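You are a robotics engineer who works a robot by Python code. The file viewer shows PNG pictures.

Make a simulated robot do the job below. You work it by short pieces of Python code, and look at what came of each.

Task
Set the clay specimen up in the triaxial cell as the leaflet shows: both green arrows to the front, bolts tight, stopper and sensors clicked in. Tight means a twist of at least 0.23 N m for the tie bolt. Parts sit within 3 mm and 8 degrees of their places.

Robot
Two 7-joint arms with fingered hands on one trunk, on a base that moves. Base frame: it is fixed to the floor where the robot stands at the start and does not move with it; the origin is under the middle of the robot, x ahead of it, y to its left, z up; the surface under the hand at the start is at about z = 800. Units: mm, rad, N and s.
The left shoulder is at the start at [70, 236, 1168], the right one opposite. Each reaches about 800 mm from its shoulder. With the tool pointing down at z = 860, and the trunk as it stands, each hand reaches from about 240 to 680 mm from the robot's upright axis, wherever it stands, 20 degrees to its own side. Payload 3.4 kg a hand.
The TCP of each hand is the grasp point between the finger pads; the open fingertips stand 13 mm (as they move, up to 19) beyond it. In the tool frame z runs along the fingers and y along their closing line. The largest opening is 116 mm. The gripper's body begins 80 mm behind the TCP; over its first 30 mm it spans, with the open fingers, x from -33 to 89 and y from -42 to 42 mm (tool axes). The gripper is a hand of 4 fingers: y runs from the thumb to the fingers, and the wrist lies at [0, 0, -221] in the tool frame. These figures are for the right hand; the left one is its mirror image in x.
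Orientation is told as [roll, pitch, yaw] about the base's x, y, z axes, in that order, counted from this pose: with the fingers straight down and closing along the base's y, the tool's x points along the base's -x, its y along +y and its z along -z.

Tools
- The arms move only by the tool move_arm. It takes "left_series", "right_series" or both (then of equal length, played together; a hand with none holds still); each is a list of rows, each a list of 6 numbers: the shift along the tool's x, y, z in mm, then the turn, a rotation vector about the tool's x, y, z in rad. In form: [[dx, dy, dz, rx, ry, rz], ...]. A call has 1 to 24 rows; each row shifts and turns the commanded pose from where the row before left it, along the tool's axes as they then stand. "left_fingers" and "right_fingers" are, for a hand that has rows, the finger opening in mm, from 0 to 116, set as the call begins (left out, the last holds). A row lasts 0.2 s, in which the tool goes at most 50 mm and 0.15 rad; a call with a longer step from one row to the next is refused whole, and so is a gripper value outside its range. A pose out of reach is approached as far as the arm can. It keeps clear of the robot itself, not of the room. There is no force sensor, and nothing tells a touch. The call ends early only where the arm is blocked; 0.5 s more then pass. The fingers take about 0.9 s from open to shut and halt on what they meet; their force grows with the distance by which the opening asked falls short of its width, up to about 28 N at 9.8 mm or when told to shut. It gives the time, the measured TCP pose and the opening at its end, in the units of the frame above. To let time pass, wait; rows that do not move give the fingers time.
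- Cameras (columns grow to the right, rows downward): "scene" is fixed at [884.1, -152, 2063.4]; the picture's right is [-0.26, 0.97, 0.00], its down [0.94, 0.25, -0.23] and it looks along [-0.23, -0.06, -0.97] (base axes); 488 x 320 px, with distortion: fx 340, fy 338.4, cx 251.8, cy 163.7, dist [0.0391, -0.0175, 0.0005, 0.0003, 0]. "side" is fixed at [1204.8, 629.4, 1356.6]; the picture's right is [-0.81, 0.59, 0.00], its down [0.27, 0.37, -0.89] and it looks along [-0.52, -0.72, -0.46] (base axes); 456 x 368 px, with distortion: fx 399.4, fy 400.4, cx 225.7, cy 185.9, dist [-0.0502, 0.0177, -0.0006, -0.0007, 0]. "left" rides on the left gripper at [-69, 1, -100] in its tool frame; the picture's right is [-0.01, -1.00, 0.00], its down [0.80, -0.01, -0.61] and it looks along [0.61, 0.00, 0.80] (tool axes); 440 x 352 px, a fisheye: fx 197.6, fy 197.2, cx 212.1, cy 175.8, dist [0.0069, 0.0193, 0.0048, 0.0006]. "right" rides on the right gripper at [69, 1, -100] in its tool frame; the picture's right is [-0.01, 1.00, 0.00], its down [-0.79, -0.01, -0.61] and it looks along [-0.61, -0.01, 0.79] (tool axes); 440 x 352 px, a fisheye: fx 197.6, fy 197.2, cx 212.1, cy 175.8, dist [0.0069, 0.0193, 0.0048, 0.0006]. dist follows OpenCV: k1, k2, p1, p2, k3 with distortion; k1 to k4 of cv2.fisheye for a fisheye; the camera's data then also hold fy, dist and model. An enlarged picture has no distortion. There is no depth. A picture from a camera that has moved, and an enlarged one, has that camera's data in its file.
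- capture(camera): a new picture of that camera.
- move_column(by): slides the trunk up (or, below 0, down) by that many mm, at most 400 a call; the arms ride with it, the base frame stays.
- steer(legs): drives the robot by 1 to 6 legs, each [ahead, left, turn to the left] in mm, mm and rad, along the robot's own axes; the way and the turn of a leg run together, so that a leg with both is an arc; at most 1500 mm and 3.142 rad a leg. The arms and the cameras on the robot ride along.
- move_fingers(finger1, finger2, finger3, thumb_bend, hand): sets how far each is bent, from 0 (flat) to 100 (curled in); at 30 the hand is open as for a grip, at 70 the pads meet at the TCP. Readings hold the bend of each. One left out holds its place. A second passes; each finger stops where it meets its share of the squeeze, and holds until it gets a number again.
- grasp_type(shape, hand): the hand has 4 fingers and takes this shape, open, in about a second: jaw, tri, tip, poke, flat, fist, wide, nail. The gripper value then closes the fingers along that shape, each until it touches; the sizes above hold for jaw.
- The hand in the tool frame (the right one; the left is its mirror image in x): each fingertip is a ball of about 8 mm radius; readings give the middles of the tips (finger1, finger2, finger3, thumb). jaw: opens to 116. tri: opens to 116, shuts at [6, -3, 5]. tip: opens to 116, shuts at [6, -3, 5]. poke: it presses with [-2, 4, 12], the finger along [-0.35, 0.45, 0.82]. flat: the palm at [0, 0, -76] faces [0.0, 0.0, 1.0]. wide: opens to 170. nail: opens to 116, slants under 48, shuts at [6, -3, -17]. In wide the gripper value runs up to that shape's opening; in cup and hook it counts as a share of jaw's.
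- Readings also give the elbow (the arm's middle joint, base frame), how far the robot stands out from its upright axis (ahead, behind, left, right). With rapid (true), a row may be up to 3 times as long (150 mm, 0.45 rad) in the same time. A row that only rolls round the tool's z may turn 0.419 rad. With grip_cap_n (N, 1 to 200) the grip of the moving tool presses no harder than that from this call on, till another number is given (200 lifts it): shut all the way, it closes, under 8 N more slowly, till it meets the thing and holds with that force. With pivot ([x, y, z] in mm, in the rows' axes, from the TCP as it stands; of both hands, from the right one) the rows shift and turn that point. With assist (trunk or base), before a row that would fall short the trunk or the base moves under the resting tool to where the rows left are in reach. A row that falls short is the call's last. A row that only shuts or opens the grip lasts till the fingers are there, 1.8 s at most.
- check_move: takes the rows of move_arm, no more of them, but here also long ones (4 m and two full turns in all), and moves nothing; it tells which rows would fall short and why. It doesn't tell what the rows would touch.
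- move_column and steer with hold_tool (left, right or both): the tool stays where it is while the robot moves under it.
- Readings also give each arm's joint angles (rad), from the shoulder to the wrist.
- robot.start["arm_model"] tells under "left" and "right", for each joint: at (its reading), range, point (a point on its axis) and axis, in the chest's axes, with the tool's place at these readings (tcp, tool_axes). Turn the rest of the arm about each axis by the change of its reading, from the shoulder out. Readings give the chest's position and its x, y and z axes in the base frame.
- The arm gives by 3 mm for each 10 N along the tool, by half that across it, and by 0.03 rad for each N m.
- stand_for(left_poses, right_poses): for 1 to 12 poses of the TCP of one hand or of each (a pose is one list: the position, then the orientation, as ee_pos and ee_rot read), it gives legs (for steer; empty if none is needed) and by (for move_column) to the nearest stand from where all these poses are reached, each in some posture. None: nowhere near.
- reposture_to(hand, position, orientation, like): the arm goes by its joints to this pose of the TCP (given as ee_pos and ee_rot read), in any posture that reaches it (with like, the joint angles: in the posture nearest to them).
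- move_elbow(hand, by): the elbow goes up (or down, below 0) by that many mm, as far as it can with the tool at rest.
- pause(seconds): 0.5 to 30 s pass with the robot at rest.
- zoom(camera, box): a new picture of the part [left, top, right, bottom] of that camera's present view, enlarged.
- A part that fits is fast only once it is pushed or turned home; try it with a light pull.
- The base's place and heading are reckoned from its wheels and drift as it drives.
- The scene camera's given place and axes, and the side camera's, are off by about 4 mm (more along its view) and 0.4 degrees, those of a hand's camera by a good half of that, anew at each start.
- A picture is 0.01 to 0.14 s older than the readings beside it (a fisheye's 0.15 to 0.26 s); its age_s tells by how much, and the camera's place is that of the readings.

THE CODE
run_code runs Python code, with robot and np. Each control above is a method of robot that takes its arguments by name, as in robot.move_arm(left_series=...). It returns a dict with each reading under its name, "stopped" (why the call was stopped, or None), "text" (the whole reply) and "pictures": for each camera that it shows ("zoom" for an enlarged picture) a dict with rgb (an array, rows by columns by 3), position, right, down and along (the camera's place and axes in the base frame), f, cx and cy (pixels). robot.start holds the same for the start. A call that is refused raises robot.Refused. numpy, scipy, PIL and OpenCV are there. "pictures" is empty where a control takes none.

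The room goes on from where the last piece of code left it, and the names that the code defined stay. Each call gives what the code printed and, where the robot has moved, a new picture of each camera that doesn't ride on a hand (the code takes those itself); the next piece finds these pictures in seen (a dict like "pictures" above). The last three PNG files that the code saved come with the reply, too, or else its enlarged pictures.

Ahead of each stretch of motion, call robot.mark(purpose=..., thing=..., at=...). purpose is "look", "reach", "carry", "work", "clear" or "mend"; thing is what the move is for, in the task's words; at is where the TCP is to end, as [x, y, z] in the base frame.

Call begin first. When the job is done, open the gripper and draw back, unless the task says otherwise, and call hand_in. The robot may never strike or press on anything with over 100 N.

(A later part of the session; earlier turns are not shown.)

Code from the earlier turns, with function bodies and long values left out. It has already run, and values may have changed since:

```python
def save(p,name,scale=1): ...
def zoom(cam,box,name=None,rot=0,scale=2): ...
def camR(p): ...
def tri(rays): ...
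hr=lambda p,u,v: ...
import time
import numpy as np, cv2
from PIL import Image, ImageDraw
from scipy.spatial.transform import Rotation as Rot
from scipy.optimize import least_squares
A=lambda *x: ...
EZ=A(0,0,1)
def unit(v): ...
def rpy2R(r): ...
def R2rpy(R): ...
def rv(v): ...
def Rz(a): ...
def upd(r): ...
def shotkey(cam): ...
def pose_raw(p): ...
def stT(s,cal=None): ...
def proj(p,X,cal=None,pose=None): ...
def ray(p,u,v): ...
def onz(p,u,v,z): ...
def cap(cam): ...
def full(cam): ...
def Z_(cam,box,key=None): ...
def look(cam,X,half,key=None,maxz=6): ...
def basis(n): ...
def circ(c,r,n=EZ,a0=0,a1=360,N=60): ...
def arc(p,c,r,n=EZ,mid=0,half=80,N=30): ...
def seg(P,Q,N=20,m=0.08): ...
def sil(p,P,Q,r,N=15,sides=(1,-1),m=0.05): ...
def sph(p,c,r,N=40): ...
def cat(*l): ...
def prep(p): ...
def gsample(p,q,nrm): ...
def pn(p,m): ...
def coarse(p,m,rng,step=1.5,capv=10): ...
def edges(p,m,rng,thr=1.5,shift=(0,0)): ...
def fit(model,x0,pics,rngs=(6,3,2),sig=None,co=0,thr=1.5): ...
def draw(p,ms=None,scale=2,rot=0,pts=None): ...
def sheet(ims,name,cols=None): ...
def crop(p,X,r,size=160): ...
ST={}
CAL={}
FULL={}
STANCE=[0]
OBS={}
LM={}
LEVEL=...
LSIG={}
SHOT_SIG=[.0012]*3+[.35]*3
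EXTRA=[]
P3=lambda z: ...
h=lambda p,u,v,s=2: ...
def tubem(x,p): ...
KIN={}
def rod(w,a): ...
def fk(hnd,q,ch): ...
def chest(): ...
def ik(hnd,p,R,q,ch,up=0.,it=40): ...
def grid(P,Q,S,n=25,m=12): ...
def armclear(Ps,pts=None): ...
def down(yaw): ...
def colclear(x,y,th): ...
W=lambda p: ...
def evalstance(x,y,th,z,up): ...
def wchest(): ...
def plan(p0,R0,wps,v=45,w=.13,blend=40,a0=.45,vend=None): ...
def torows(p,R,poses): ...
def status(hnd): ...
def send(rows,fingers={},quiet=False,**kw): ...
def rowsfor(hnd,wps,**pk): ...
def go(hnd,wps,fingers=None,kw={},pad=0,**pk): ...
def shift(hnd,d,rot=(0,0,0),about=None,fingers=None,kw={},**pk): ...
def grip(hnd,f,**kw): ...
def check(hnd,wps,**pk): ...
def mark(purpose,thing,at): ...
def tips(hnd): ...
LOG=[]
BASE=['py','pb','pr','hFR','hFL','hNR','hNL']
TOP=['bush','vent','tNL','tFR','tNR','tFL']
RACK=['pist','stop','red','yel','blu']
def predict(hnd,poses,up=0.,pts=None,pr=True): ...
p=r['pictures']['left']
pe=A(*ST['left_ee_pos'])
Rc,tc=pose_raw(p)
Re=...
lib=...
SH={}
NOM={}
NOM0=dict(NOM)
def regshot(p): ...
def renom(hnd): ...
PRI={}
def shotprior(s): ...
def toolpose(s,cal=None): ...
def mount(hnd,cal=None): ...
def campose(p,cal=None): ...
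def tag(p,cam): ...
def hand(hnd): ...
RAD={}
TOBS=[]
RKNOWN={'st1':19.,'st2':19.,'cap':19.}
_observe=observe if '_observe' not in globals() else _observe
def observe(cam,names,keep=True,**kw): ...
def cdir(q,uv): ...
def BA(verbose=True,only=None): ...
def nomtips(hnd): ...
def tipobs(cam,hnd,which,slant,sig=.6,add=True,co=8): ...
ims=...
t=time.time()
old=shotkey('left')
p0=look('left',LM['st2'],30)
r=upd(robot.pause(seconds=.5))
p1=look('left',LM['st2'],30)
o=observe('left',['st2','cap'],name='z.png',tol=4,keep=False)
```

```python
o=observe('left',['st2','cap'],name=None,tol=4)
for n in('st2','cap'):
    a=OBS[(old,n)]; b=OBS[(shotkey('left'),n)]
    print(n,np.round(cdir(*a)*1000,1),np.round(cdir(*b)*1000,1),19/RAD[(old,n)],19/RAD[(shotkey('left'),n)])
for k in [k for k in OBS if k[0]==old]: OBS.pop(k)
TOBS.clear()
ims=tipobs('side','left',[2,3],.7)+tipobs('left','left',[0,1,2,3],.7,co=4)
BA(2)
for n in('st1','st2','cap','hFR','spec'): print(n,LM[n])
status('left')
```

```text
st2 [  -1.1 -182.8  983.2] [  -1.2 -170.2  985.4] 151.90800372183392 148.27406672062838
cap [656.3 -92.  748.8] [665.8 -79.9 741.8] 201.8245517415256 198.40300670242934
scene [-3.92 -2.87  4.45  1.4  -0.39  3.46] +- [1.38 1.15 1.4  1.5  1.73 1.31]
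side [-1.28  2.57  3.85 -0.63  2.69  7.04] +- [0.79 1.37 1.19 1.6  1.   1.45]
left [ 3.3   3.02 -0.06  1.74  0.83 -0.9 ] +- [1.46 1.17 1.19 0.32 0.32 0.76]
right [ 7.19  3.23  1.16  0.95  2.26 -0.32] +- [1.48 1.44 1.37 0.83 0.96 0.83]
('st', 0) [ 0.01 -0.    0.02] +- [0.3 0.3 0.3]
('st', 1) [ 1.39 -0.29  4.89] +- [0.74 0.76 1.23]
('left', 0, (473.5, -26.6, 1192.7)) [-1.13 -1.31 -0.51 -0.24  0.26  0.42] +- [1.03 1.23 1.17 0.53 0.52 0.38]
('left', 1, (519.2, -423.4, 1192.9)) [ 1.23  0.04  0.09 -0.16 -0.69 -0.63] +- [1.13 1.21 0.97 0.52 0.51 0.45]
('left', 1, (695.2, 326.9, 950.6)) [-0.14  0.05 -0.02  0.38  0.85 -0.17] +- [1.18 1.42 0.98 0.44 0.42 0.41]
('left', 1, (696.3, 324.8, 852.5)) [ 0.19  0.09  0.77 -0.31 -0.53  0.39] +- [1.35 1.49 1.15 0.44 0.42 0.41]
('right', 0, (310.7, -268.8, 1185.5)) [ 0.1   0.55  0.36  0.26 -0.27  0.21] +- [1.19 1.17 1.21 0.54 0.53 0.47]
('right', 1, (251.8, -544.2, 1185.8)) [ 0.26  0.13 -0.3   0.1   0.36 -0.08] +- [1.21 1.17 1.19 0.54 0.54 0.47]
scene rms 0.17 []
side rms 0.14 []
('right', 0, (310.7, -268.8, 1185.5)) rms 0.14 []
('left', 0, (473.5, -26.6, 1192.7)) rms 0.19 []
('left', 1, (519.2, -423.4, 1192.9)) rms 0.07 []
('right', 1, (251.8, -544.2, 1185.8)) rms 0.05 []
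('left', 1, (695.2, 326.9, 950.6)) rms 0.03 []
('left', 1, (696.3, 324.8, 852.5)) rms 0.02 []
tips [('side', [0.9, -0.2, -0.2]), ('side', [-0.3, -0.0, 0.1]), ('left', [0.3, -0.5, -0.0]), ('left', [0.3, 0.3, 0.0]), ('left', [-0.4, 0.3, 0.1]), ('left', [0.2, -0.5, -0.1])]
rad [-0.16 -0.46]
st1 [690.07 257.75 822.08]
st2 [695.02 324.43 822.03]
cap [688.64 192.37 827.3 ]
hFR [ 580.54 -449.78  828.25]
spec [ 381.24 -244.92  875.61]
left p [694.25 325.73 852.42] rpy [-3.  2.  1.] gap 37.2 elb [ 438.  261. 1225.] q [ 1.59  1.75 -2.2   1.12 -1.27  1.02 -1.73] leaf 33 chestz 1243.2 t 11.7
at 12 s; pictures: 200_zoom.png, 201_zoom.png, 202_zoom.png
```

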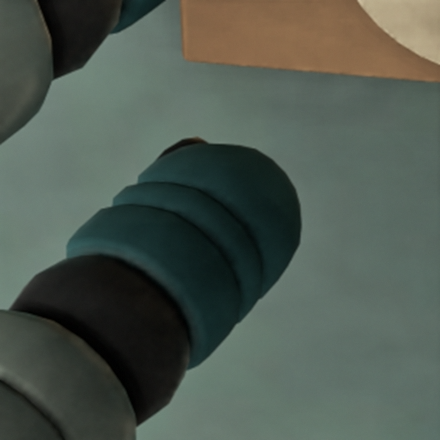

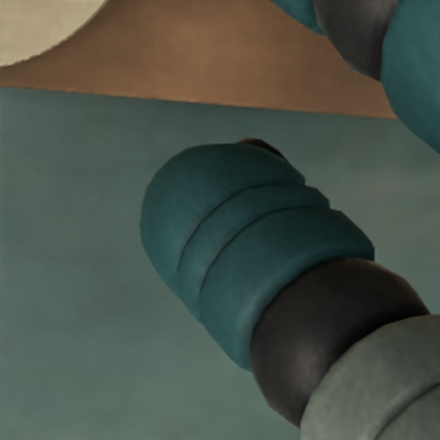

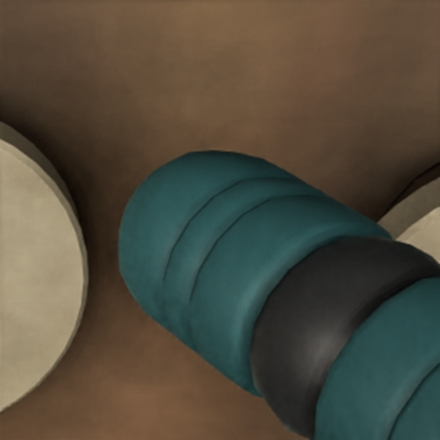

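```python
def settle(t=.5): upd(robot.pause(seconds=t))
S=LM['st2']
go('left',[(A(S[0],S[1],S[2]+3.0),down(0))],v=15)
grip('left',0,grip_cap_n=8)
settle(); print(ST['left_fingertips'],ST['left_finger_gap'])
T=tips('left'); p=look('side',T.mean(0),45); p2=look('left',T.mean(0),40)
sheet([draw(p,[circ(S,19)],scale=1.5),draw(p2,[circ(S,19)],scale=1.5)],'z.png')
```

```text
left p [695.24 324.85 825.1 ] rpy [ 6. -2.  1.] gap 37.2 elb [ 456.  250. 1222.] q [ 1.55  1.67 -2.33  1.06 -1.13  0.9  -1.77] leaf 22 chestz 1243.3 t 12.8 
left p [695.44 325.05 824.8 ] rpy [ 6. -2.  1.] gap 16.6 elb [ 457.  250. 1222.] q [ 1.55  1.66 -2.33  1.06 -1.12  0.9  -1.77] leaf 22 chestz 1243.2 t 14.2 
[[-18.3, 15.7, 3.7], [18.7, 16.5, 5.2], [19.4, -16.8, 3.7], [-19.1, -13.7, 3.5]] 16.5
at 15 s; pictures: scene, side, z.png
```

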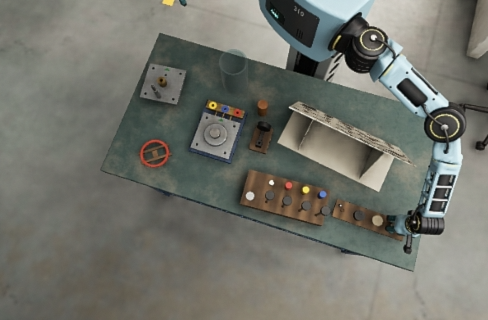

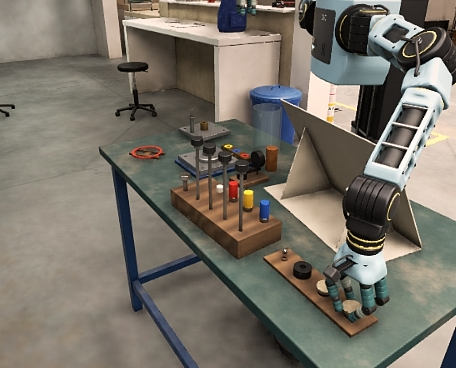

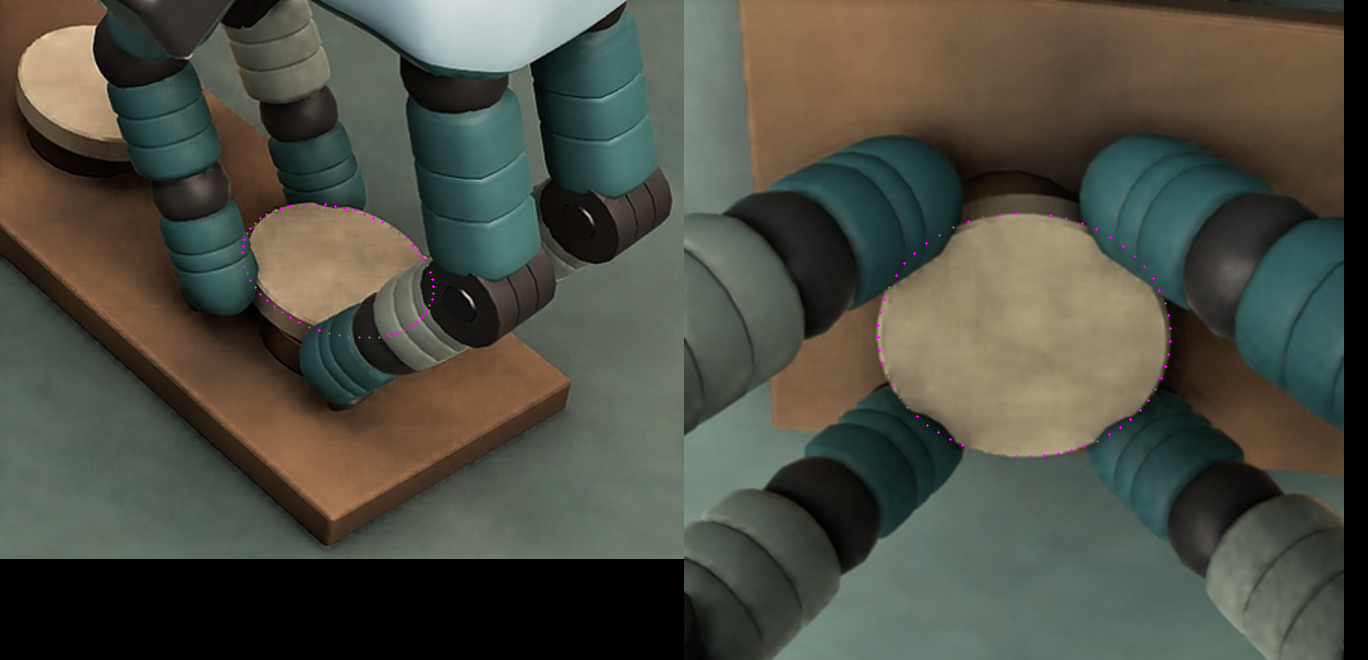

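```python
for k in [k for k in OBS if False]: pass
C=np.mean([LM[n] for n in('hFR','hFL','hNR','hNL')],0); print(C,LM['ped'])
mark('carry','porous stone',[C[0],C[1],868])
shift('left',(0,0,30),v=15); settle()
def disc(hnd,z0,r=19,cams=None,half=30,co=10,xy=(0,0),sig=(5,5,5,.08,.08),show='z.png',rngs=(6,3,2)):
    """pose of a held disc's top circle, in the tool frame"""
    e,Q=hand(hnd); c=e+Q@A(xy[0],xy[1],z0); ps=[look(k,c,half) for k in (cams or [hnd])]
    x,i=fit(lambda x,p:circ(e+Q@x[:3],r,Q@A(x[3],x[4],-1),N=90),[xy[0],xy[1],z0,0,0],ps,sig=sig,co=co,rngs=rngs)
    print('in tool',x[:3],'tilt mrad',x[3:]*1e3,i)
    if show: sheet([draw(p,scale=1.5) for p in ps],show)
    return x
HX=disc('left',3,r=18.9,cams=['left','side']); print(ST['left_fingertips'],ST['left_finger_gap'])
```

```text
[ 527.79 -390.73  828.28] [ 527.94 -390.87  858.64]
left p [695.94 324.35 855.1 ] rpy [ 6. -4.  1.] gap 16.5 elb [ 441.  261. 1231.] q [ 1.48  1.75 -2.12  1.14 -1.26  1.   -1.71] leaf 37 chestz 1244.6 t 15.9 
in tool [1.11 0.49 2.7 ] tilt mrad [ 1.46 40.35] {'inl': 0.5, 'med': 0.32, 'sd': array([0.09, 0.03, 0.13, 0.  , 0.  ])}
[[-18.3, 15.7, 3.7], [19.3, 16.1, 4.4], [19.4, -16.8, 3.7], [-19.1, -13.7, 3.5]] 16.5
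at 16 s; pictures: scene, side, z.png
```

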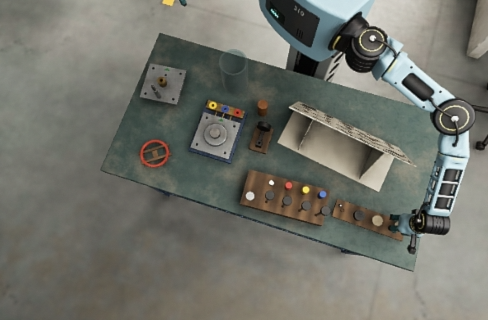

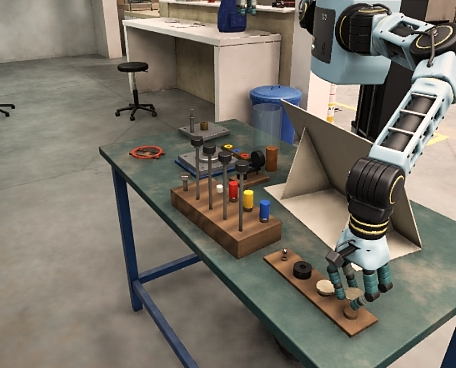

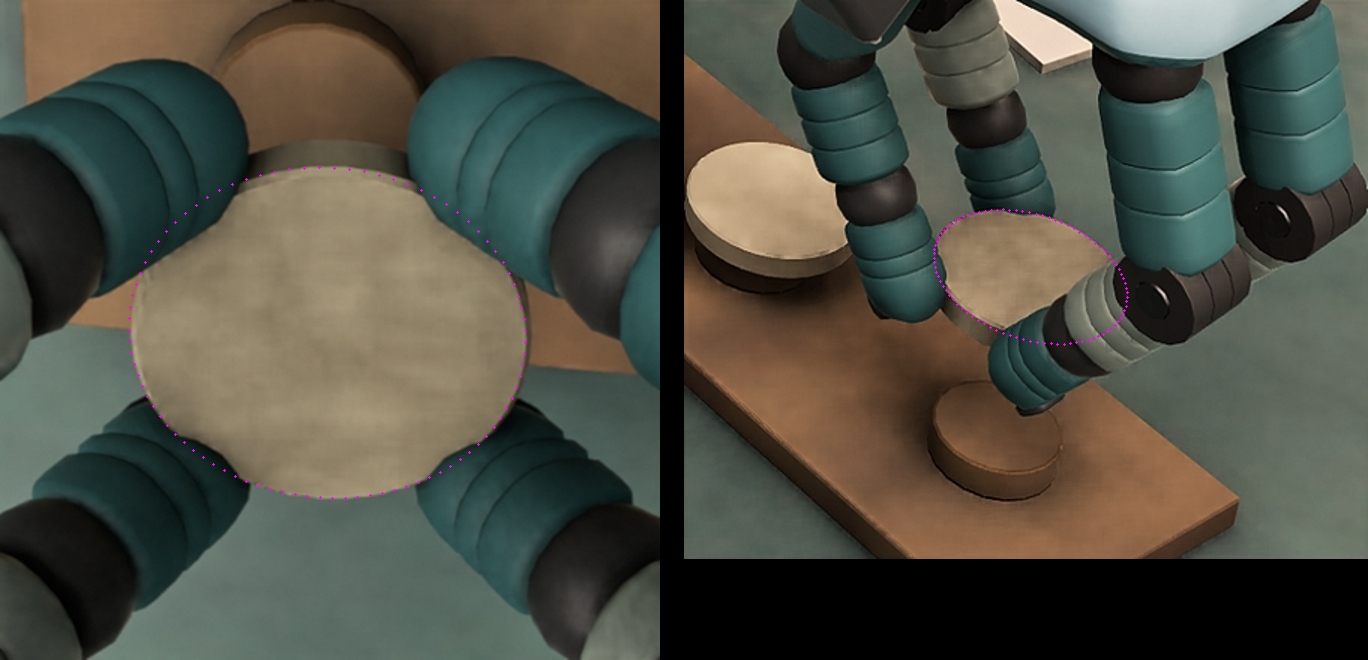

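```python
p,R=hand('left')
wps=[(A(672,300,1080),None),(A(630,-120,1085),None),(A(C[0]+10,C[1]+25,1010),None),(A(C[0]+1,C[1]-.5,888),down(0))]
ps=plan(p,R,wps,blend=90); predict('left',ps); check('left',wps,blend=90)
go('left',wps,blend=90); settle()
LM.pop('st2'); 
o=observe('left',BASE,name='z2.png',tol=4)
save(cap('left'),'z3.png',2)
```

```text
min clr 45 end clr 54 err 0.0 elb [ 558.  -90. 1160.] q [ 1.26  0.24 -1.6   1.42 -1.86  1.43  0.19]
25 rows: every row is in reach
left fingertips at the last pose, as now bent (base frame): [[543.0, -376.0, 885.0], [505.0, -375.0, 884.0], [505.0, -408.0, 885.0], [543.0, -405.0, 885.0]]
left p [ 526.34 -391.18  888.4 ] rpy [ 1. -3.  1.] gap 17.3 elb [ 555.  -88. 1153.] q [ 1.23  0.26 -1.55  1.45 -1.9   1.46  0.19] leaf 48 chestz 1244.3 t 23.6
at 24 s; pictures: scene, side, z2.png, z3.png
```

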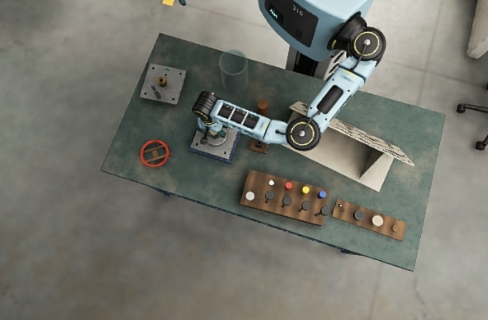

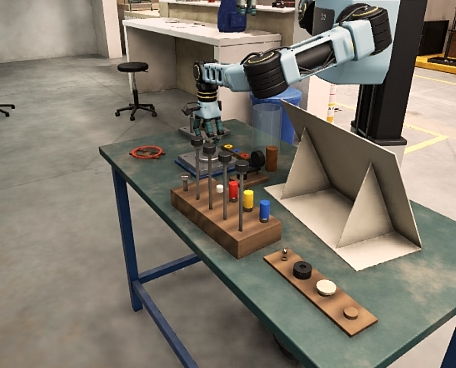

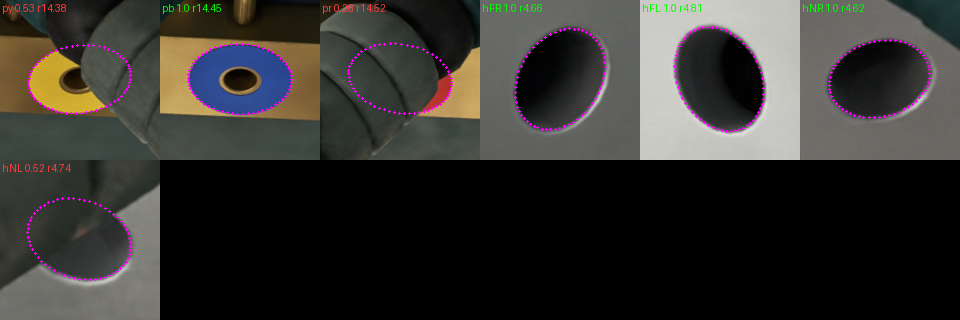

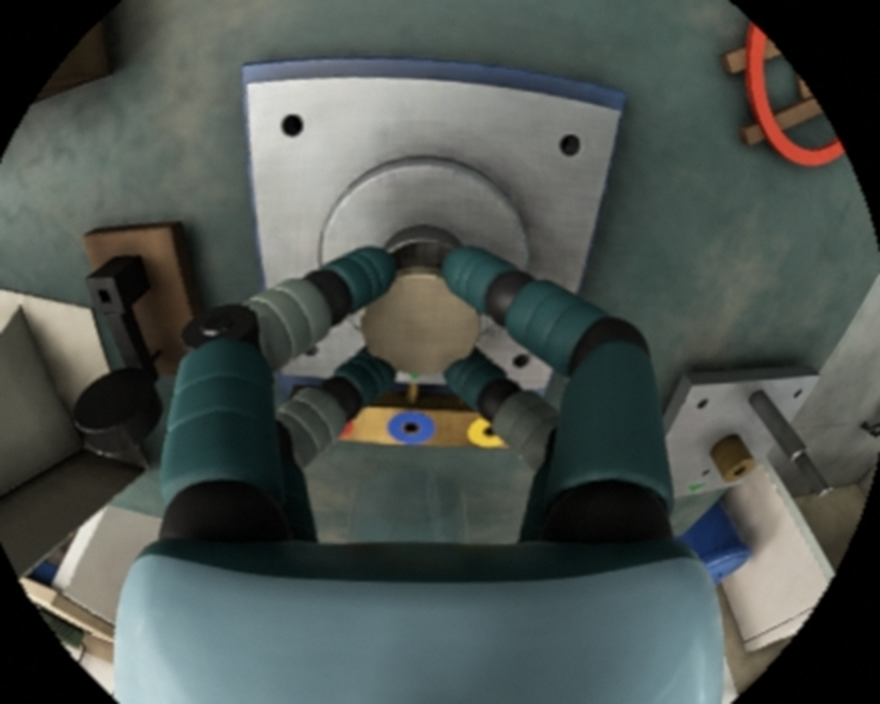

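```python
LM['st2']=S
BA(); status('left')
def centre(): return np.mean([LM[n] for n in('hFR','hFL','hNR','hNL')],0)
C=centre(); print(C,LM['ped'])
HX=disc('left',2.7,r=18.9,cams=['left'],xy=HX[:2],co=5); e,Q=hand('left'); print('stone top',e+Q@HX[:3],'offset',e+Q@HX[:3]-C)
sheet([draw(look(k,e,45),[circ(e+Q@HX[:3],19),circ(A(C[0],C[1],LM['ped'][2]),19)],scale=1.5) for k in('side','right')],'z2.png')
```

```text
scene [-3.66 -2.92  4.71  1.27 -0.3   2.87] +- [1.35 1.13 1.32 1.48 1.72 1.17]
side [-1.11  2.86  3.85 -0.96  2.71  6.76] +- [0.75 1.28 1.17 1.55 0.99 1.33]
left [ 2.29  2.93  0.56  1.75  0.66 -1.09] +- [1.28 1.09 1.04 0.31 0.31 0.73]
right [ 7.57  2.81  1.38  0.69  2.31 -0.82] +- [1.45 1.4  1.33 0.8  0.92 0.77]
('st', 1) [ 1.6  -0.34  5.16] +- [0.73 0.73 1.2 ]
('left', 1, (524.5, -391.4, 888.7)) [-0.05  0.74  0.67  0.46  0.46  0.08] +- [1.42 1.22 0.93 0.43 0.41 0.37]
left p [ 527.48 -390.06  888.4 ] rpy [ 1. -2.  1.] gap 17.5 elb [ 555.  -88. 1153.] q [ 1.23  0.26 -1.55  1.45 -1.9   1.46  0.2 ] leaf 48 chestz 1244.3 t 24.1 
[ 527.53 -391.06  828.32] [ 527.7  -391.18  858.7 ]
in tool [0.75 0.01 2.8 ] tilt mrad [-26.61  16.91] {'inl': 0.56, 'med': 0.4, 'sd': array([0.11, 0.04, 0.17, 0.  , 0.01])}
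stone top [ 526.73 -390.05  885.6 ] offset [-0.8   1.01 57.28]
at 24 s; pictures: z.png, z2.png
```

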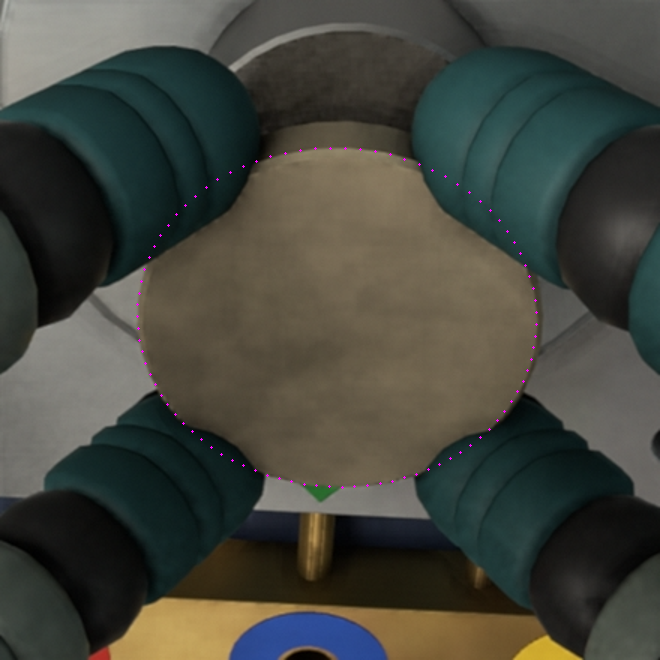

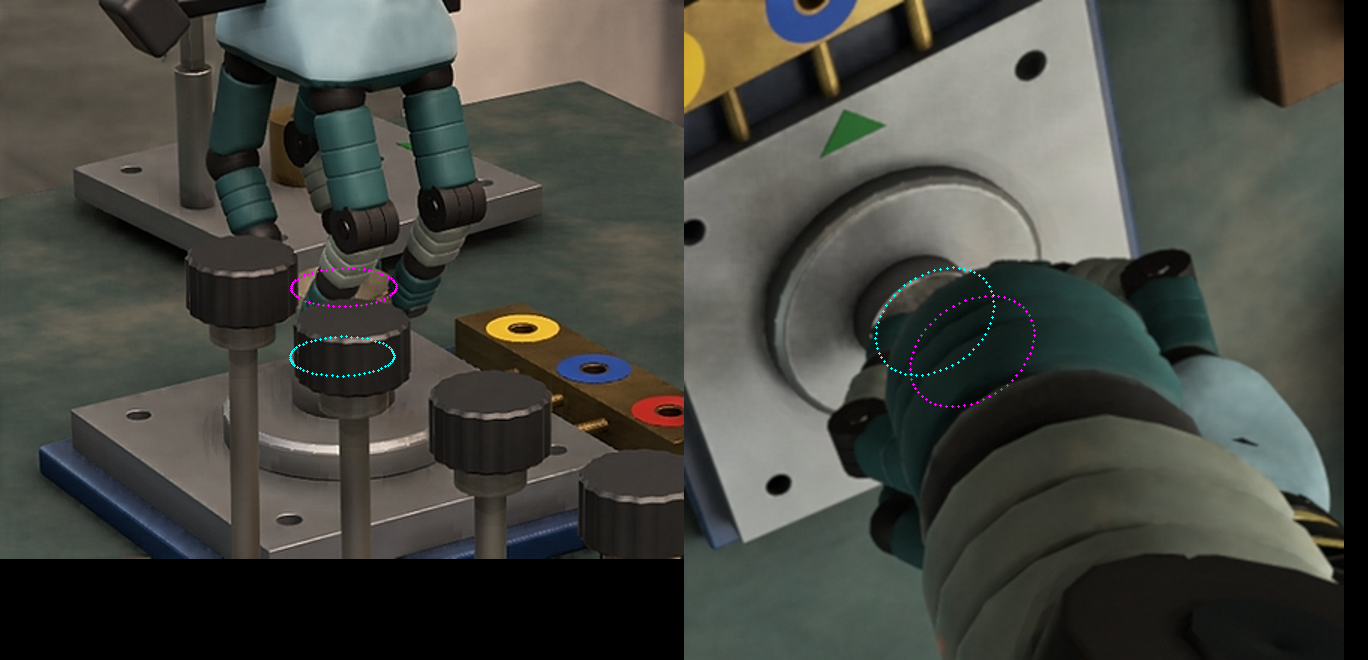

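```python
shift('left',(.8,-1.0,-21.2),v=10); settle()
def loc(hnd,names=None,name='z2.png',tol=2.5,minq=.7):
    o=observe(hnd,names or BASE,name=name,tol=tol,minq=minq); BA(only=[shotkey(hnd)]); status(hnd); return o
loc('left')
HX=disc('left',2.7,r=18.9,cams=['left'],xy=HX[:2],co=5); e,Q=hand('left'); print('stone top',e+Q@HX[:3],'offset',e+Q@HX[:3]-C)
```

```text
left p [ 527.07 -392.89  867.  ] rpy [ 1. -3.  1.] gap 17.5 elb [ 550.  -91. 1144.] q [ 1.2   0.24 -1.58  1.41 -1.92  1.42  0.18] leaf 41 chestz 1244.3 t 25.5 
('left', 1, (525.1, -393.2, 867.0)) [1.48 0.8  1.23 0.27 0.69 0.12] +- [1.19 0.84 0.46 0.07 0.08 0.09]
left p [ 528.   -391.41  867.81] rpy [ 2. -2.  1.] gap 17.5 elb [ 550.  -91. 1144.] q [ 1.2   0.24 -1.58  1.41 -1.92  1.42  0.18] leaf 41 chestz 1244.3 t 26.0 
in tool [0.57 0.01 2.47] tilt mrad [-21.01  24.31] {'inl': 0.58, 'med': 0.37, 'sd': array([0.11, 0.05, 0.17, 0.  , 0.01])}
stone top [ 527.43 -391.4   865.34] offset [-0.09 -0.34 37.02]
at 26 s; pictures: scene, side, z2.png, z.png
```

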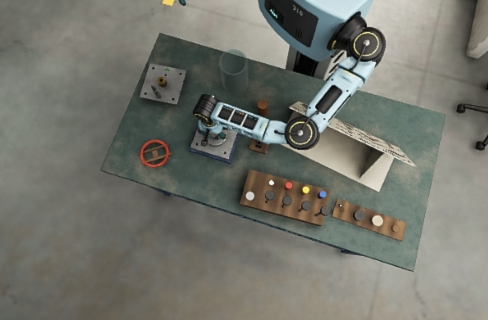

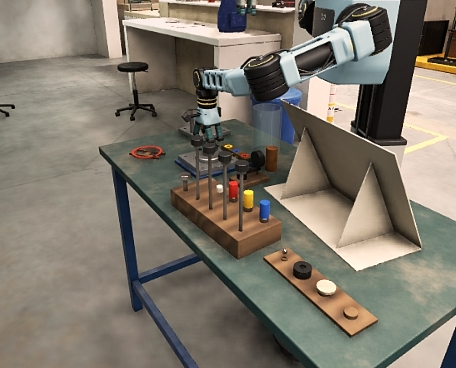

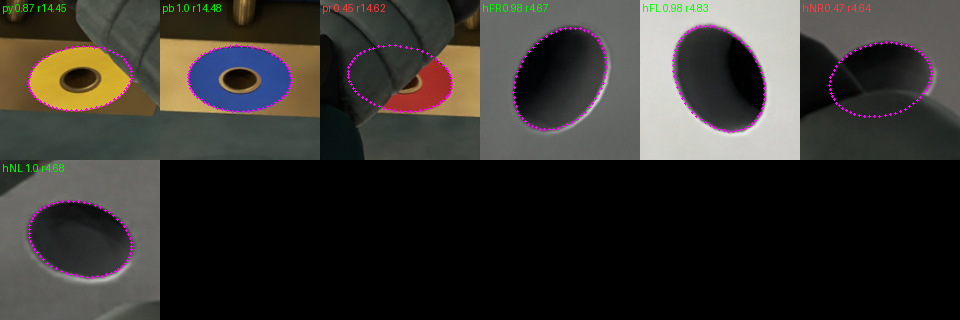

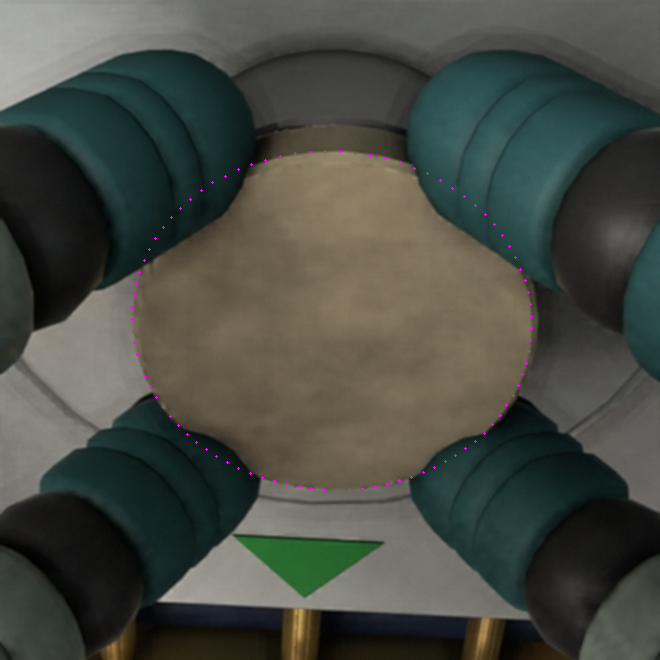

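```python
mark('clear','porous stone',[C[0],C[1],960])
grip('left',38); settle(); loc('left',name=None)
def top(c,r,cams,half=30,co=6,show='z.png',sig=(4,4,4),rngs=(5,3,2),scale=1.5):
    ps=[look(k,c,half) for k in cams]
    x,i=fit(lambda x,p:circ(x[:3],r,N=90),c,ps,sig=sig,co=co,rngs=rngs); print('top',x,'off',x-centre(),i)
    if show: sheet([draw(p,scale=scale) for p in ps],show)
    return x
ST1=top(A(C[0],C[1],864.6),18.9,['left'])
S=LM['st1']; SP=LM['spec']
wl=[(A(C[0],C[1],930),None),(A(630,-200,1085),None),(A(660,S[1]-20,1085),None),(A(S[0],S[1],930),None),(A(S[0],S[1],852),down(0))]
wr=[(A(350,-300,1060),None),(A(SP[0],SP[1],990),down(0)),(A(SP[0],SP[1],905),down(0))]
predict('left',plan(*hand('left'),wl,blend=90)); predict('right',plan(*hand('right'),wr,blend=90)); check('right',wr,blend=90); status('right')
```

```text
left p [ 527.27 -392.89  867.1 ] rpy [ 1. -3.  1.] gap 39.9 elb [ 550.  -91. 1144.] q [ 1.2   0.24 -1.58  1.41 -1.92  1.42  0.18] leaf 41 chestz 1244.3 t 27.1 
('left', 1, (525.1, -393.1, 867.1)) [1.25 1.24 1.54 0.38 0.7  0.13] +- [1.15 0.82 0.44 0.07 0.08 0.1 ]
left p [ 528.08 -391.4   867.88] rpy [ 2. -1.  2.] gap 39.9 elb [ 550.  -91. 1144.] q [ 1.2   0.24 -1.58  1.41 -1.92  1.42  0.18] leaf 41 chestz 1244.3 t 27.6 
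top [ 528.31 -391.66  864.6 ] off [ 0.79 -0.6  36.28] {'inl': 0.76, 'med': 0.33, 'sd': array([0.08, 0.03, 0.16])}
min clr 27 end clr 27 err 0.0 elb [ 431.  261. 1239.] q [ 1.37  1.78 -1.99  1.4  -1.41  0.98 -1.45]
min clr 249 end clr 249 err 224.8 elb [ 190. -619. 1334.] q [-1.14  2.56  1.12  2.22 -1.69  1.06  2.99]
13 rows: right hand would fall short: row 7, 8, 9, 10, 11, 13 (row 7: joint 1, 2 at its end (1 is at the shoulder); short by 12.0 mm and 0.017 rad; another posture of the arm reaches the last pose; with assist the robot looks for a place from which the rows are in reach)
right fingertips at the last pose, as now bent (base frame): [[361.0, -177.0, 900.0], [399.0, -177.0, 900.0], [399.0, -309.0, 900.0], [361.0, -309.0, 900.0]]
right p [ 254.76 -546.4  1260.7 ] rpy [   1.    2. -556.] gap 115.8 elb [ -50. -522. 1455.] q [ 0.27  2.42  0.28  2.1  -0.56  1.58  2.11] leaf 424 chestz 1244.3 t 27.6
at 28 s; pictures: scene, side, z.png
```

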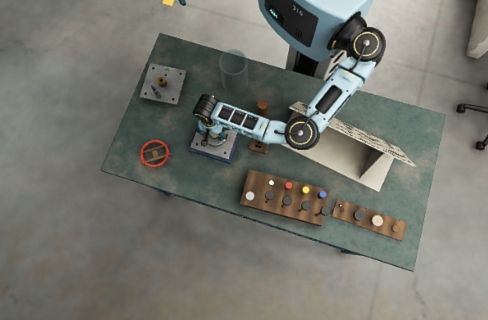

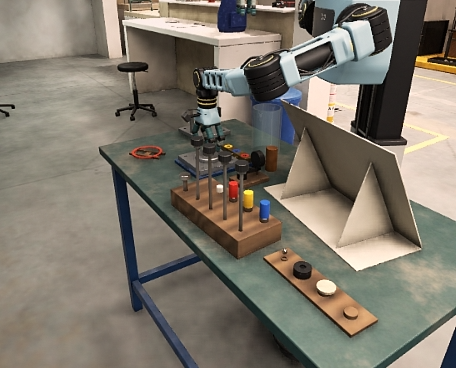

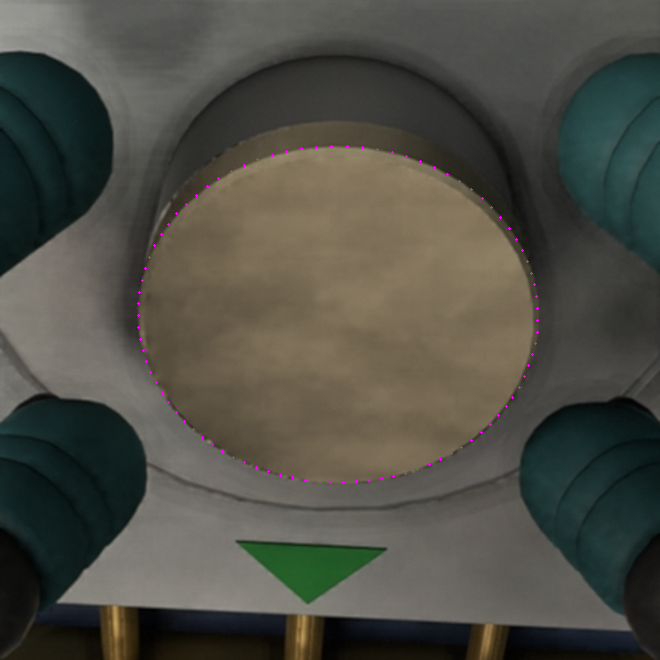

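```python
rng=np.random.default_rng(0)
def sols(hnd,p,R,n=40,ch=None,pr=True):
    k=KIN[hnd]; ch=ch or wchest(); out=[]
    for _ in range(n):
        q,e,Ps=ik(hnd,A(*p),R,rng.uniform(k['lo'],k['hi']),ch,it=70)
        if e<1:
            m=np.minimum(q-k['lo'],k['hi']-q).min()
            if not any(np.abs(q-o[0]).max()<.5 for o in out): out.append((q,m,Ps))
    out.sort(key=lambda o:-o[1])
    if pr:
        for q,m,Ps in out[:6]: print('  q',q,'margin %.2f'%m,'elb',Ps[3].round())
    return out
print('spec'); s=sols('right',(381,-245,905),down(0))
```

```text
spec
  q [ 1.39  0.1  -1.83  1.98  1.29 -1.39 -0.2 ] margin 0.50 elb [ 295. -531. 1188.]
  q [ 0.88  0.14 -1.48  1.98 -2.21  1.81  2.74] margin 0.20 elb [ 243. -511. 1072.]
  q [ 2.18 -0.34 -2.27  1.98 -1.14  0.58  2.87] margin 0.06 elb [ 309. -409. 1373.]
at 28 s; pictures: none, as the robot has not moved
```

```python
ch=wchest(); q0=A(*ST['right_joint angles'])
q1,e,Ps=ik('right',A(372,-275,1040),down(.55),A(1.5,.1,-1.83,1.98,-1.85,1.39,2.4),ch,it=30); print(q1,e,Ps[3])
for s in np.linspace(0,1,9):
    t,R,Ps,_=fk('right',q0+(q1-q0)*s,ch); print(round(s,2),t.round(),'z axis',R[:,2],'elb',Ps[3].round())
q=q1
for n,p,y in [('spec',(381,-245,864),.55),('up',(420,-285,1000),.55),('cell',(528,-391,930),.55),('tube',(285,-380,945),.55),('tubeup',(400,-385,1150),.55),('cellhi',(528,-391,1150),.55),('top',(371,-654,840),.55)]:
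    q,e,Ps=ik('right',A(*p),down(y),q,ch,it=14); print(n,round(e,1),q,Ps[3].round(),round(armclear(Ps)))
```

```text
[ 1.78  0.24 -1.65  2.15 -1.42  1.44  2.36] 4.052586404155941e-13 [ 274.4  -561.57 1297.79]
0.0 [ 253. -543. 1261.] z axis [ 0. -0. -1.] elb [ -50. -522. 1455.]
0.12 [ 245. -577. 1244.] z axis [ 0.18  0.15 -0.97] elb [ -88. -562. 1392.]
0.25 [ 260. -584. 1211.] z axis [ 0.29  0.3  -0.91] elb [ -92. -600. 1323.]
0.38 [ 297. -561. 1178.] z axis [ 0.32  0.44 -0.84] elb [ -61. -633. 1261.]
0.5 [ 342. -508. 1154.] z axis [ 0.27  0.54 -0.8 ] elb [  -1. -655. 1220.]
0.62 [ 377. -436. 1137.] z axis [ 0.16  0.57 -0.81] elb [  75. -662. 1206.]
0.75 [ 391. -359. 1118.] z axis [ 0.05  0.48 -0.87] elb [ 154. -649. 1219.]
0.88 [ 385. -299. 1085.] z axis [-0.02  0.29 -0.96] elb [ 223. -615. 1253.]
1.0 [ 372. -275. 1040.] z axis [ 0.  0. -1.] elb [ 274. -562. 1298.]
spec 0.0 [ 1.46  0.03 -2.    1.91 -1.84  1.2   2.42] [ 306. -517. 1201.] 61
up 0.0 [ 1.7   0.19 -1.74  1.96 -1.5   1.38  2.22] [ 285. -553. 1276.] 149
cell 0.0 [ 1.55  0.2  -1.83  1.45 -1.56  1.31  1.72] [ 285. -557. 1230.] 210
tube 8.3 [ 1.64  0.75 -1.98  2.5  -1.84  1.32  2.26] [ 163. -647. 1248.] 241
tubeup 0.0 [ 2.    0.55 -1.57  2.02 -1.15  1.61  1.94] [ 195. -610. 1347.] 330
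cellhi 0.0 [ 1.95  0.21 -1.66  1.4  -1.2   1.63  1.65] [ 268. -548. 1344.] 338
top 0.0 [ 1.47  0.96 -2.    1.6  -1.66  1.05  1.15] [ 107. -660. 1214.] 424
at 28 s; pictures: none, as the robot has not moved
```

```python
mark('reach','second porous stone',[S[0],S[1],825])
wl=[(A(C[0],C[1],960),None),(A(630,-200,1085),None),(A(665,S[1]-20,1085),None),(A(S[0],S[1],930),None),(A(S[0],S[1],855),down(0))]
go('left',wl,blend=90)
def toreading(p,R):
    Q,d=stT(STANCE[0]); return [float(a) for a in Q.T@(np.asarray(p,float)-d)],[float(a) for a in R2rpy(Q.T@R)]
mark('reach','clay specimen',[SP[0],SP[1],864])
pp,oo=toreading(A(372,-275,1040),down(.55))
r=upd(robot.reposture_to(hand='right',position=pp,orientation=oo,like=[float(a) for a in q1])); print(r['text'][:200]); status('right')
go('right',[(A(SP[0],SP[1],980),None),(A(SP[0],SP[1],912),down(.55))],fingers=40,v=35); settle()
o=observe('right',['spec']+BASE,name='z.png',tol=4)
ims=tipobs('right','right',[0,1,2,3],.7,co=4)+tipobs('side','right',[2,3],.7,add=False); sheet(ims,'z2.png',6)
save(cap('right'),'z3.png',2)
```

```text
left p [691.43 256.46 851.9 ] rpy [-6.  0. -2.] gap 39.9 elb [ 434.  263. 1240.] q [ 1.28  1.78 -1.9   1.41 -1.38  0.97 -1.46] leaf 29 chestz 1241.1 t 33.7 
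Traceback (most recent call last):
  File "code36", line 9, in <module>
    r=upd(robot.reposture_to(hand='right',position=pp,orientation=oo,like=[float(a) for a in q1])); print(r['text'][:200]); status('right')
          ~~~~~~~~~~~~~~~~~~^^^^^^^^^^^^^^^^^^^^^^^^^^^^^^^^^^^^^^^^^^^^^^^^^^^^^^^^^^^^^^^^^^^^^
Refused: it found no way there; nothing moved
at 34 s; pictures: scene, side
```

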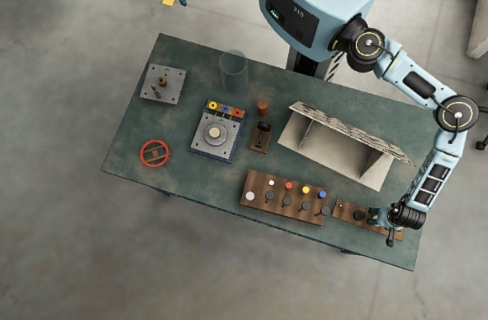

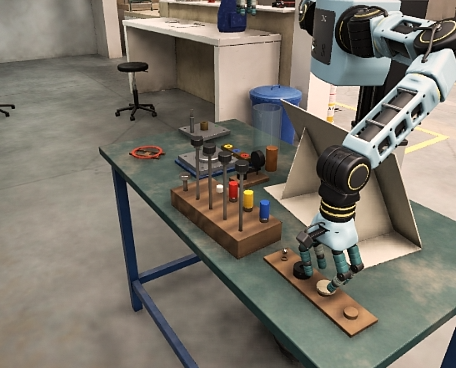

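```python
ch=wchest(); done=False
for P,y in [((385,-300,1060),.55),((400,-340,1080),.5),((410,-400,1100),.3),((400,-460,1130),0.)]:
    q1,e,Ps=ik('right',A(*P),down(y),A(1.5,.3,-1.7,1.98,-1.6,1.5,2.3),ch,it=20); pp,oo=toreading(A(*P),down(y))
    try:
        r=upd(robot.reposture_to(hand='right',position=pp,orientation=oo,like=[float(a) for a in q1])); print(P,q1,r['text'][:200]); status('right'); done=True; break
    except robot.Refused as ex: print(P,q1,ex)
```

```text
(385, -300, 1060) [ 1.76  0.33 -1.58  2.13 -1.39  1.52  2.26] it found no way there; nothing moved
(400, -340, 1080) [ 1.79  0.44 -1.57  2.09 -1.35  1.56  2.16] it found no way there; nothing moved
(410, -400, 1100) [ 1.83  0.59 -1.57  2.04 -1.31  1.6   2.17] it found no way there; nothing moved
(400, -460, 1130) [ 1.92  0.76 -1.59  2.01 -1.25  1.66  2.28] time_s: 37.1
left_ee_pos: [693.1, 255.6, 851.8]
left_ee_rot: [-0.008, 0.0, -0.005]
left_finger_gap: 39.9
left_shape: jaw
left_bend: [57.0, 57.0, 57.0, 56.0]
left_fingertips: [[-19.3, 26.7, 4.0], [19.1
right p [ 400.52 -460.65 1130.7 ] rpy [0. 2. 2.] gap 115.8 elb [ 154. -637. 1324.] q [ 1.95  0.76 -1.62  2.03 -1.23  1.64  2.29] leaf 365 chestz 1242.7 t 37.1
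at 37 s; pictures: scene, side
```

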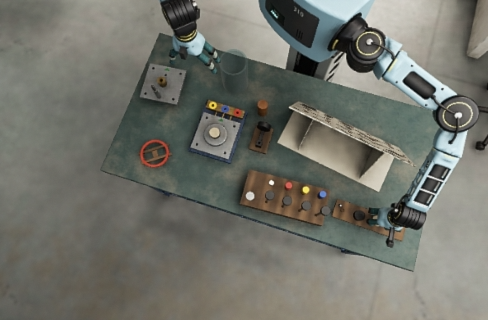

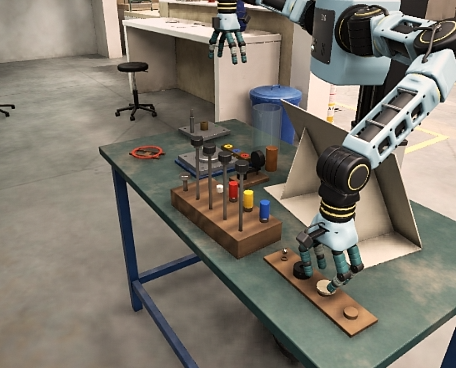

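```python
wr=[(A(385,-275,1060),None),(A(SP[0],SP[1],990),down(.55)),(A(SP[0],SP[1],915),down(.55))]
predict('right',plan(*hand('right'),wr,blend=70))
rows=rowsfor('right',wr,blend=70); t=robot.check_move(right_series=rows)['text']; print(t)
if t.startswith('every row'):
    send({'right':rows},{'right':40}); settle()
    o=observe('right',['spec']+BASE,name='z.png',tol=4)
    ims=tipobs('right','right',[0,1,2,3],.7,co=4); sheet(ims,'z2.png',6)
    sheet([draw(cap('right'),[],scale=2),draw(look('side',hand('right')[0],110),[],scale=2)],'z3.png')
```

```text
min clr 78 end clr 78 err 0.0 elb [ 311. -517. 1251.] q [ 1.64  0.03 -1.95  2.01 -1.67  1.19  2.45]
every row is in reach
right fingertips at the last pose, as now bent (base frame): [[330.0, -197.0, 909.0], [362.0, -177.0, 909.0], [430.0, -290.0, 909.0], [398.0, -310.0, 909.0]]
right p [ 380.41 -244.75  915.1 ] rpy [ -4.  -3. 550.] gap 40.1 elb [ 311. -516. 1250.] q [ 1.64  0.03 -1.95  2.01 -1.68  1.2   2.45] leaf 77 chestz 1239.7 t 39.7
at 40 s; pictures: scene, side, z.png, z2.png, z3.png
```

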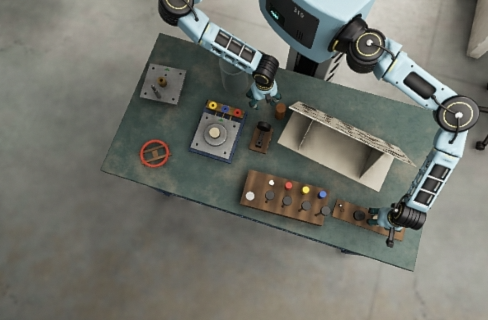

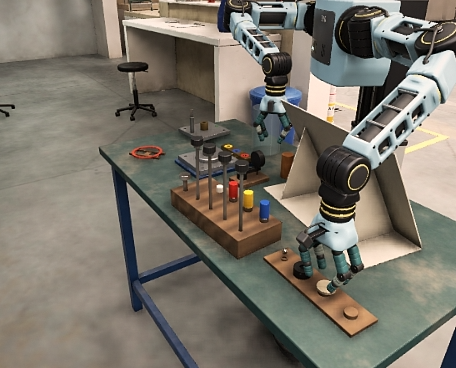

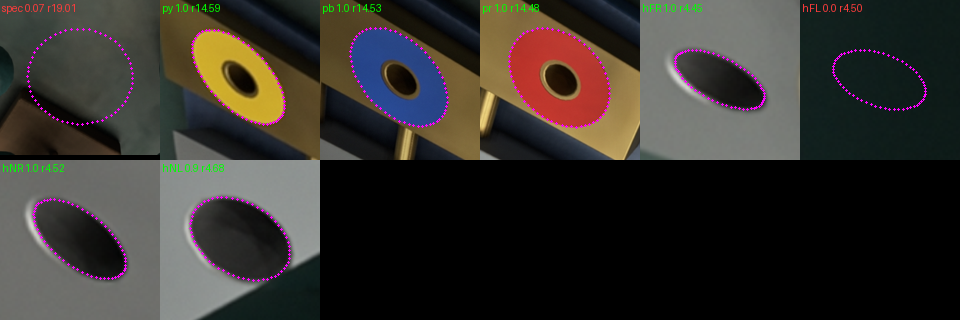

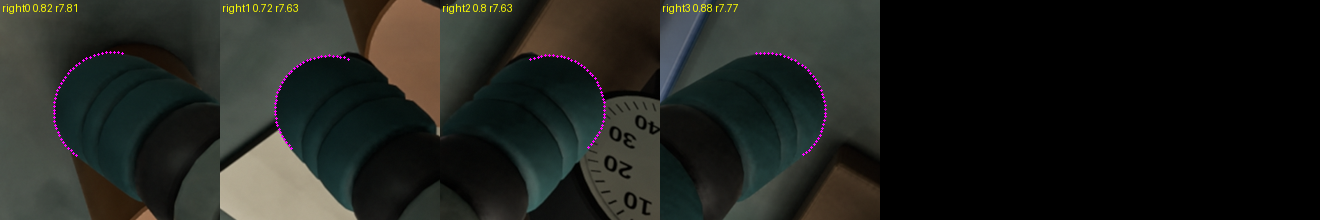

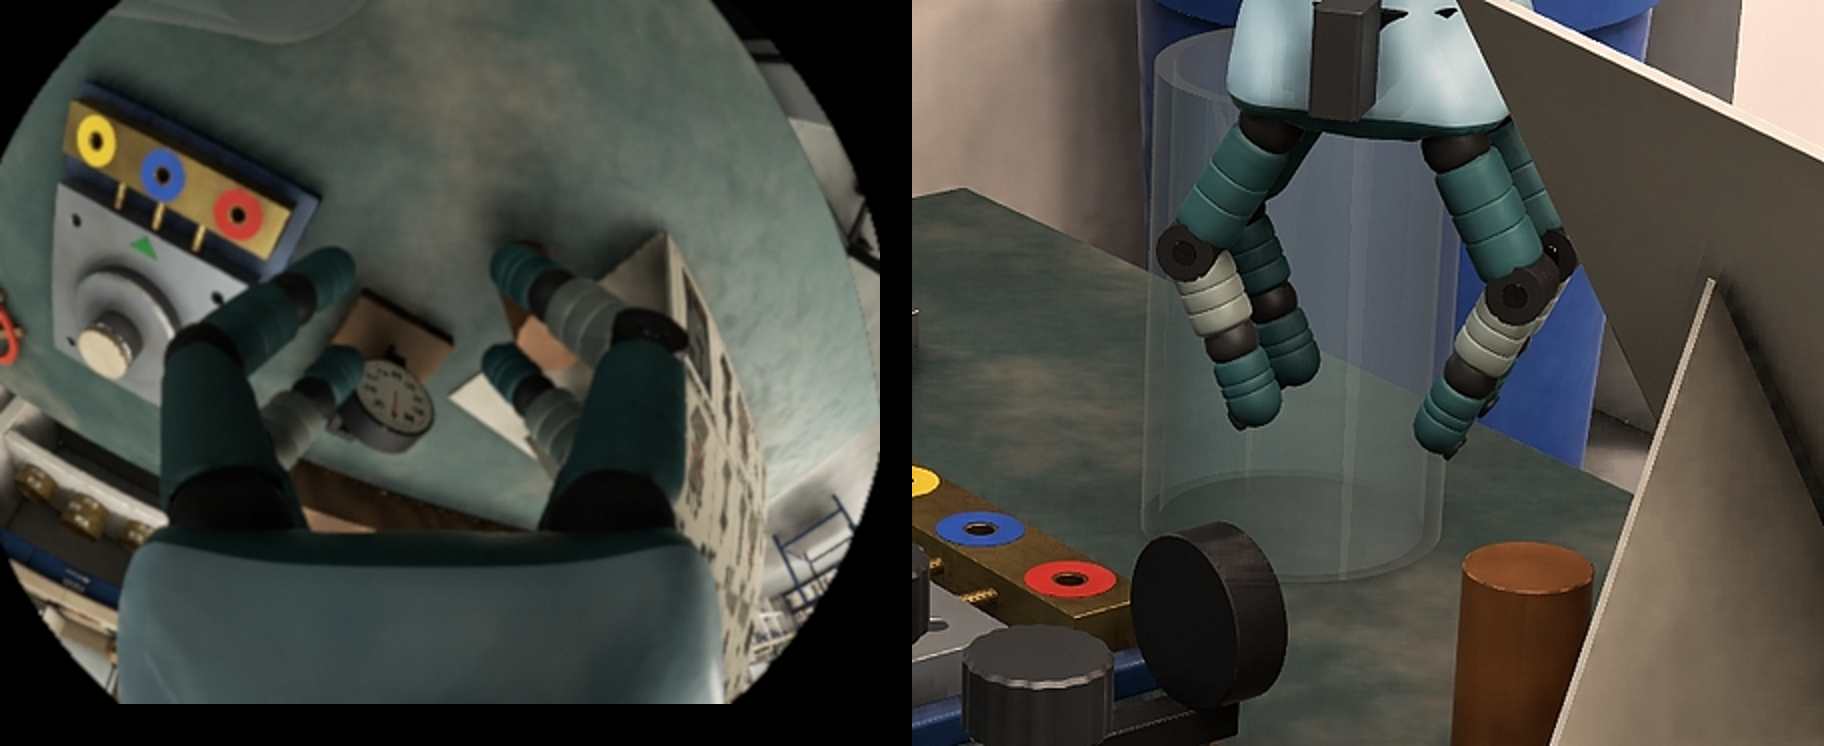

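```python
OBS.pop((shotkey('right'),'hNL'),None)
BA()
FULL.clear()
ps=look('scene',A(385,-185,840),70); save(ps,'z2.png',2)
c0=onz(look('scene',A(385,-185,876),40),244,160,875.6)
ps=[look(k,A(385,-185,840),60) for k in('scene','side')]
def specm(x,p):
    c=A(x[0],x[1],x[2]); return cat(circ(c,18.75),sil(p,c,c-EZ*76,18.9))
x,i=fit(specm,[385,-185,875.6],ps,co=40,sig=[30,30,2]); print(x,i); SP2=x
sheet([draw(p,scale=1.5) for p in ps],'z.png')
o=observe('scene',BASE+TOP+RACK+['b1','b2','b3','b4','cap'],name='z3.png',keep=False,tol=4)
print({n:v[3].round(1).tolist() for n,v in o.items()})
```

```text
scene [-3.53 -3.17  4.69  1.22 -0.59  2.9 ] +- [1.31 1.09 1.19 1.45 1.67 0.93]
side [-1.13  2.79  3.92 -0.76  2.87  7.16] +- [0.71 1.17 1.12 1.49 0.93 1.15]
left [ 1.9   2.83  0.33  1.86  0.64 -0.63] +- [1.12 0.95 0.88 0.28 0.29 0.51]
right [ 7.57  2.71  1.51 -0.04  1.42 -1.06] +- [1.25 1.13 1.12 0.31 0.35 0.55]
('st', 1) [ 1.7  -0.49  5.45] +- [0.65 0.63 1.11]
('right', 1, (378.6, -244.1, 915.1)) [ 0.01  0.28 -0.11  0.26  0.35 -0.  ] +- [1.31 1.17 1.02 0.41 0.4  0.45]
[ 377.07 -176.45  875.17] {'inl': 0.91, 'med': 0.3, 'sd': array([0.11, 0.08, 0.15])}
{'py': [0.0, -0.0], 'pb': [0.0, 0.0], 'pr': [0.0, -0.1], 'hFR': [-0.1, -0.4], 'hFL': [-0.0, -0.3], 'hNR': [0.0, -0.0], 'hNL': [0.1, 0.0], 'bush': [0.1, 0.0], 'vent': [0.0, 0.0], 'tNL': [0.0, 0.1], 'tFR': [0.0, -0.2], 'tNR': [-0.0, 0.0], 'tFL': [0.0, -0.0], 'pist': [0.2, 0.0], 'stop': [0.3, 0.0], 'red': [0.2, -0.1], 'yel': [0.2, -0.2], 'blu': [0.1, -0.3], 'b1': [-0.2, -0.3], 'b2': [-0.0, -0.5], 'b3': [0.1, -0.2], 'b4': [-0.2, -0.3], 'cap': [0.1, -0.3]}
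at 40 s; pictures: z2.png, z.png, z3.png
```

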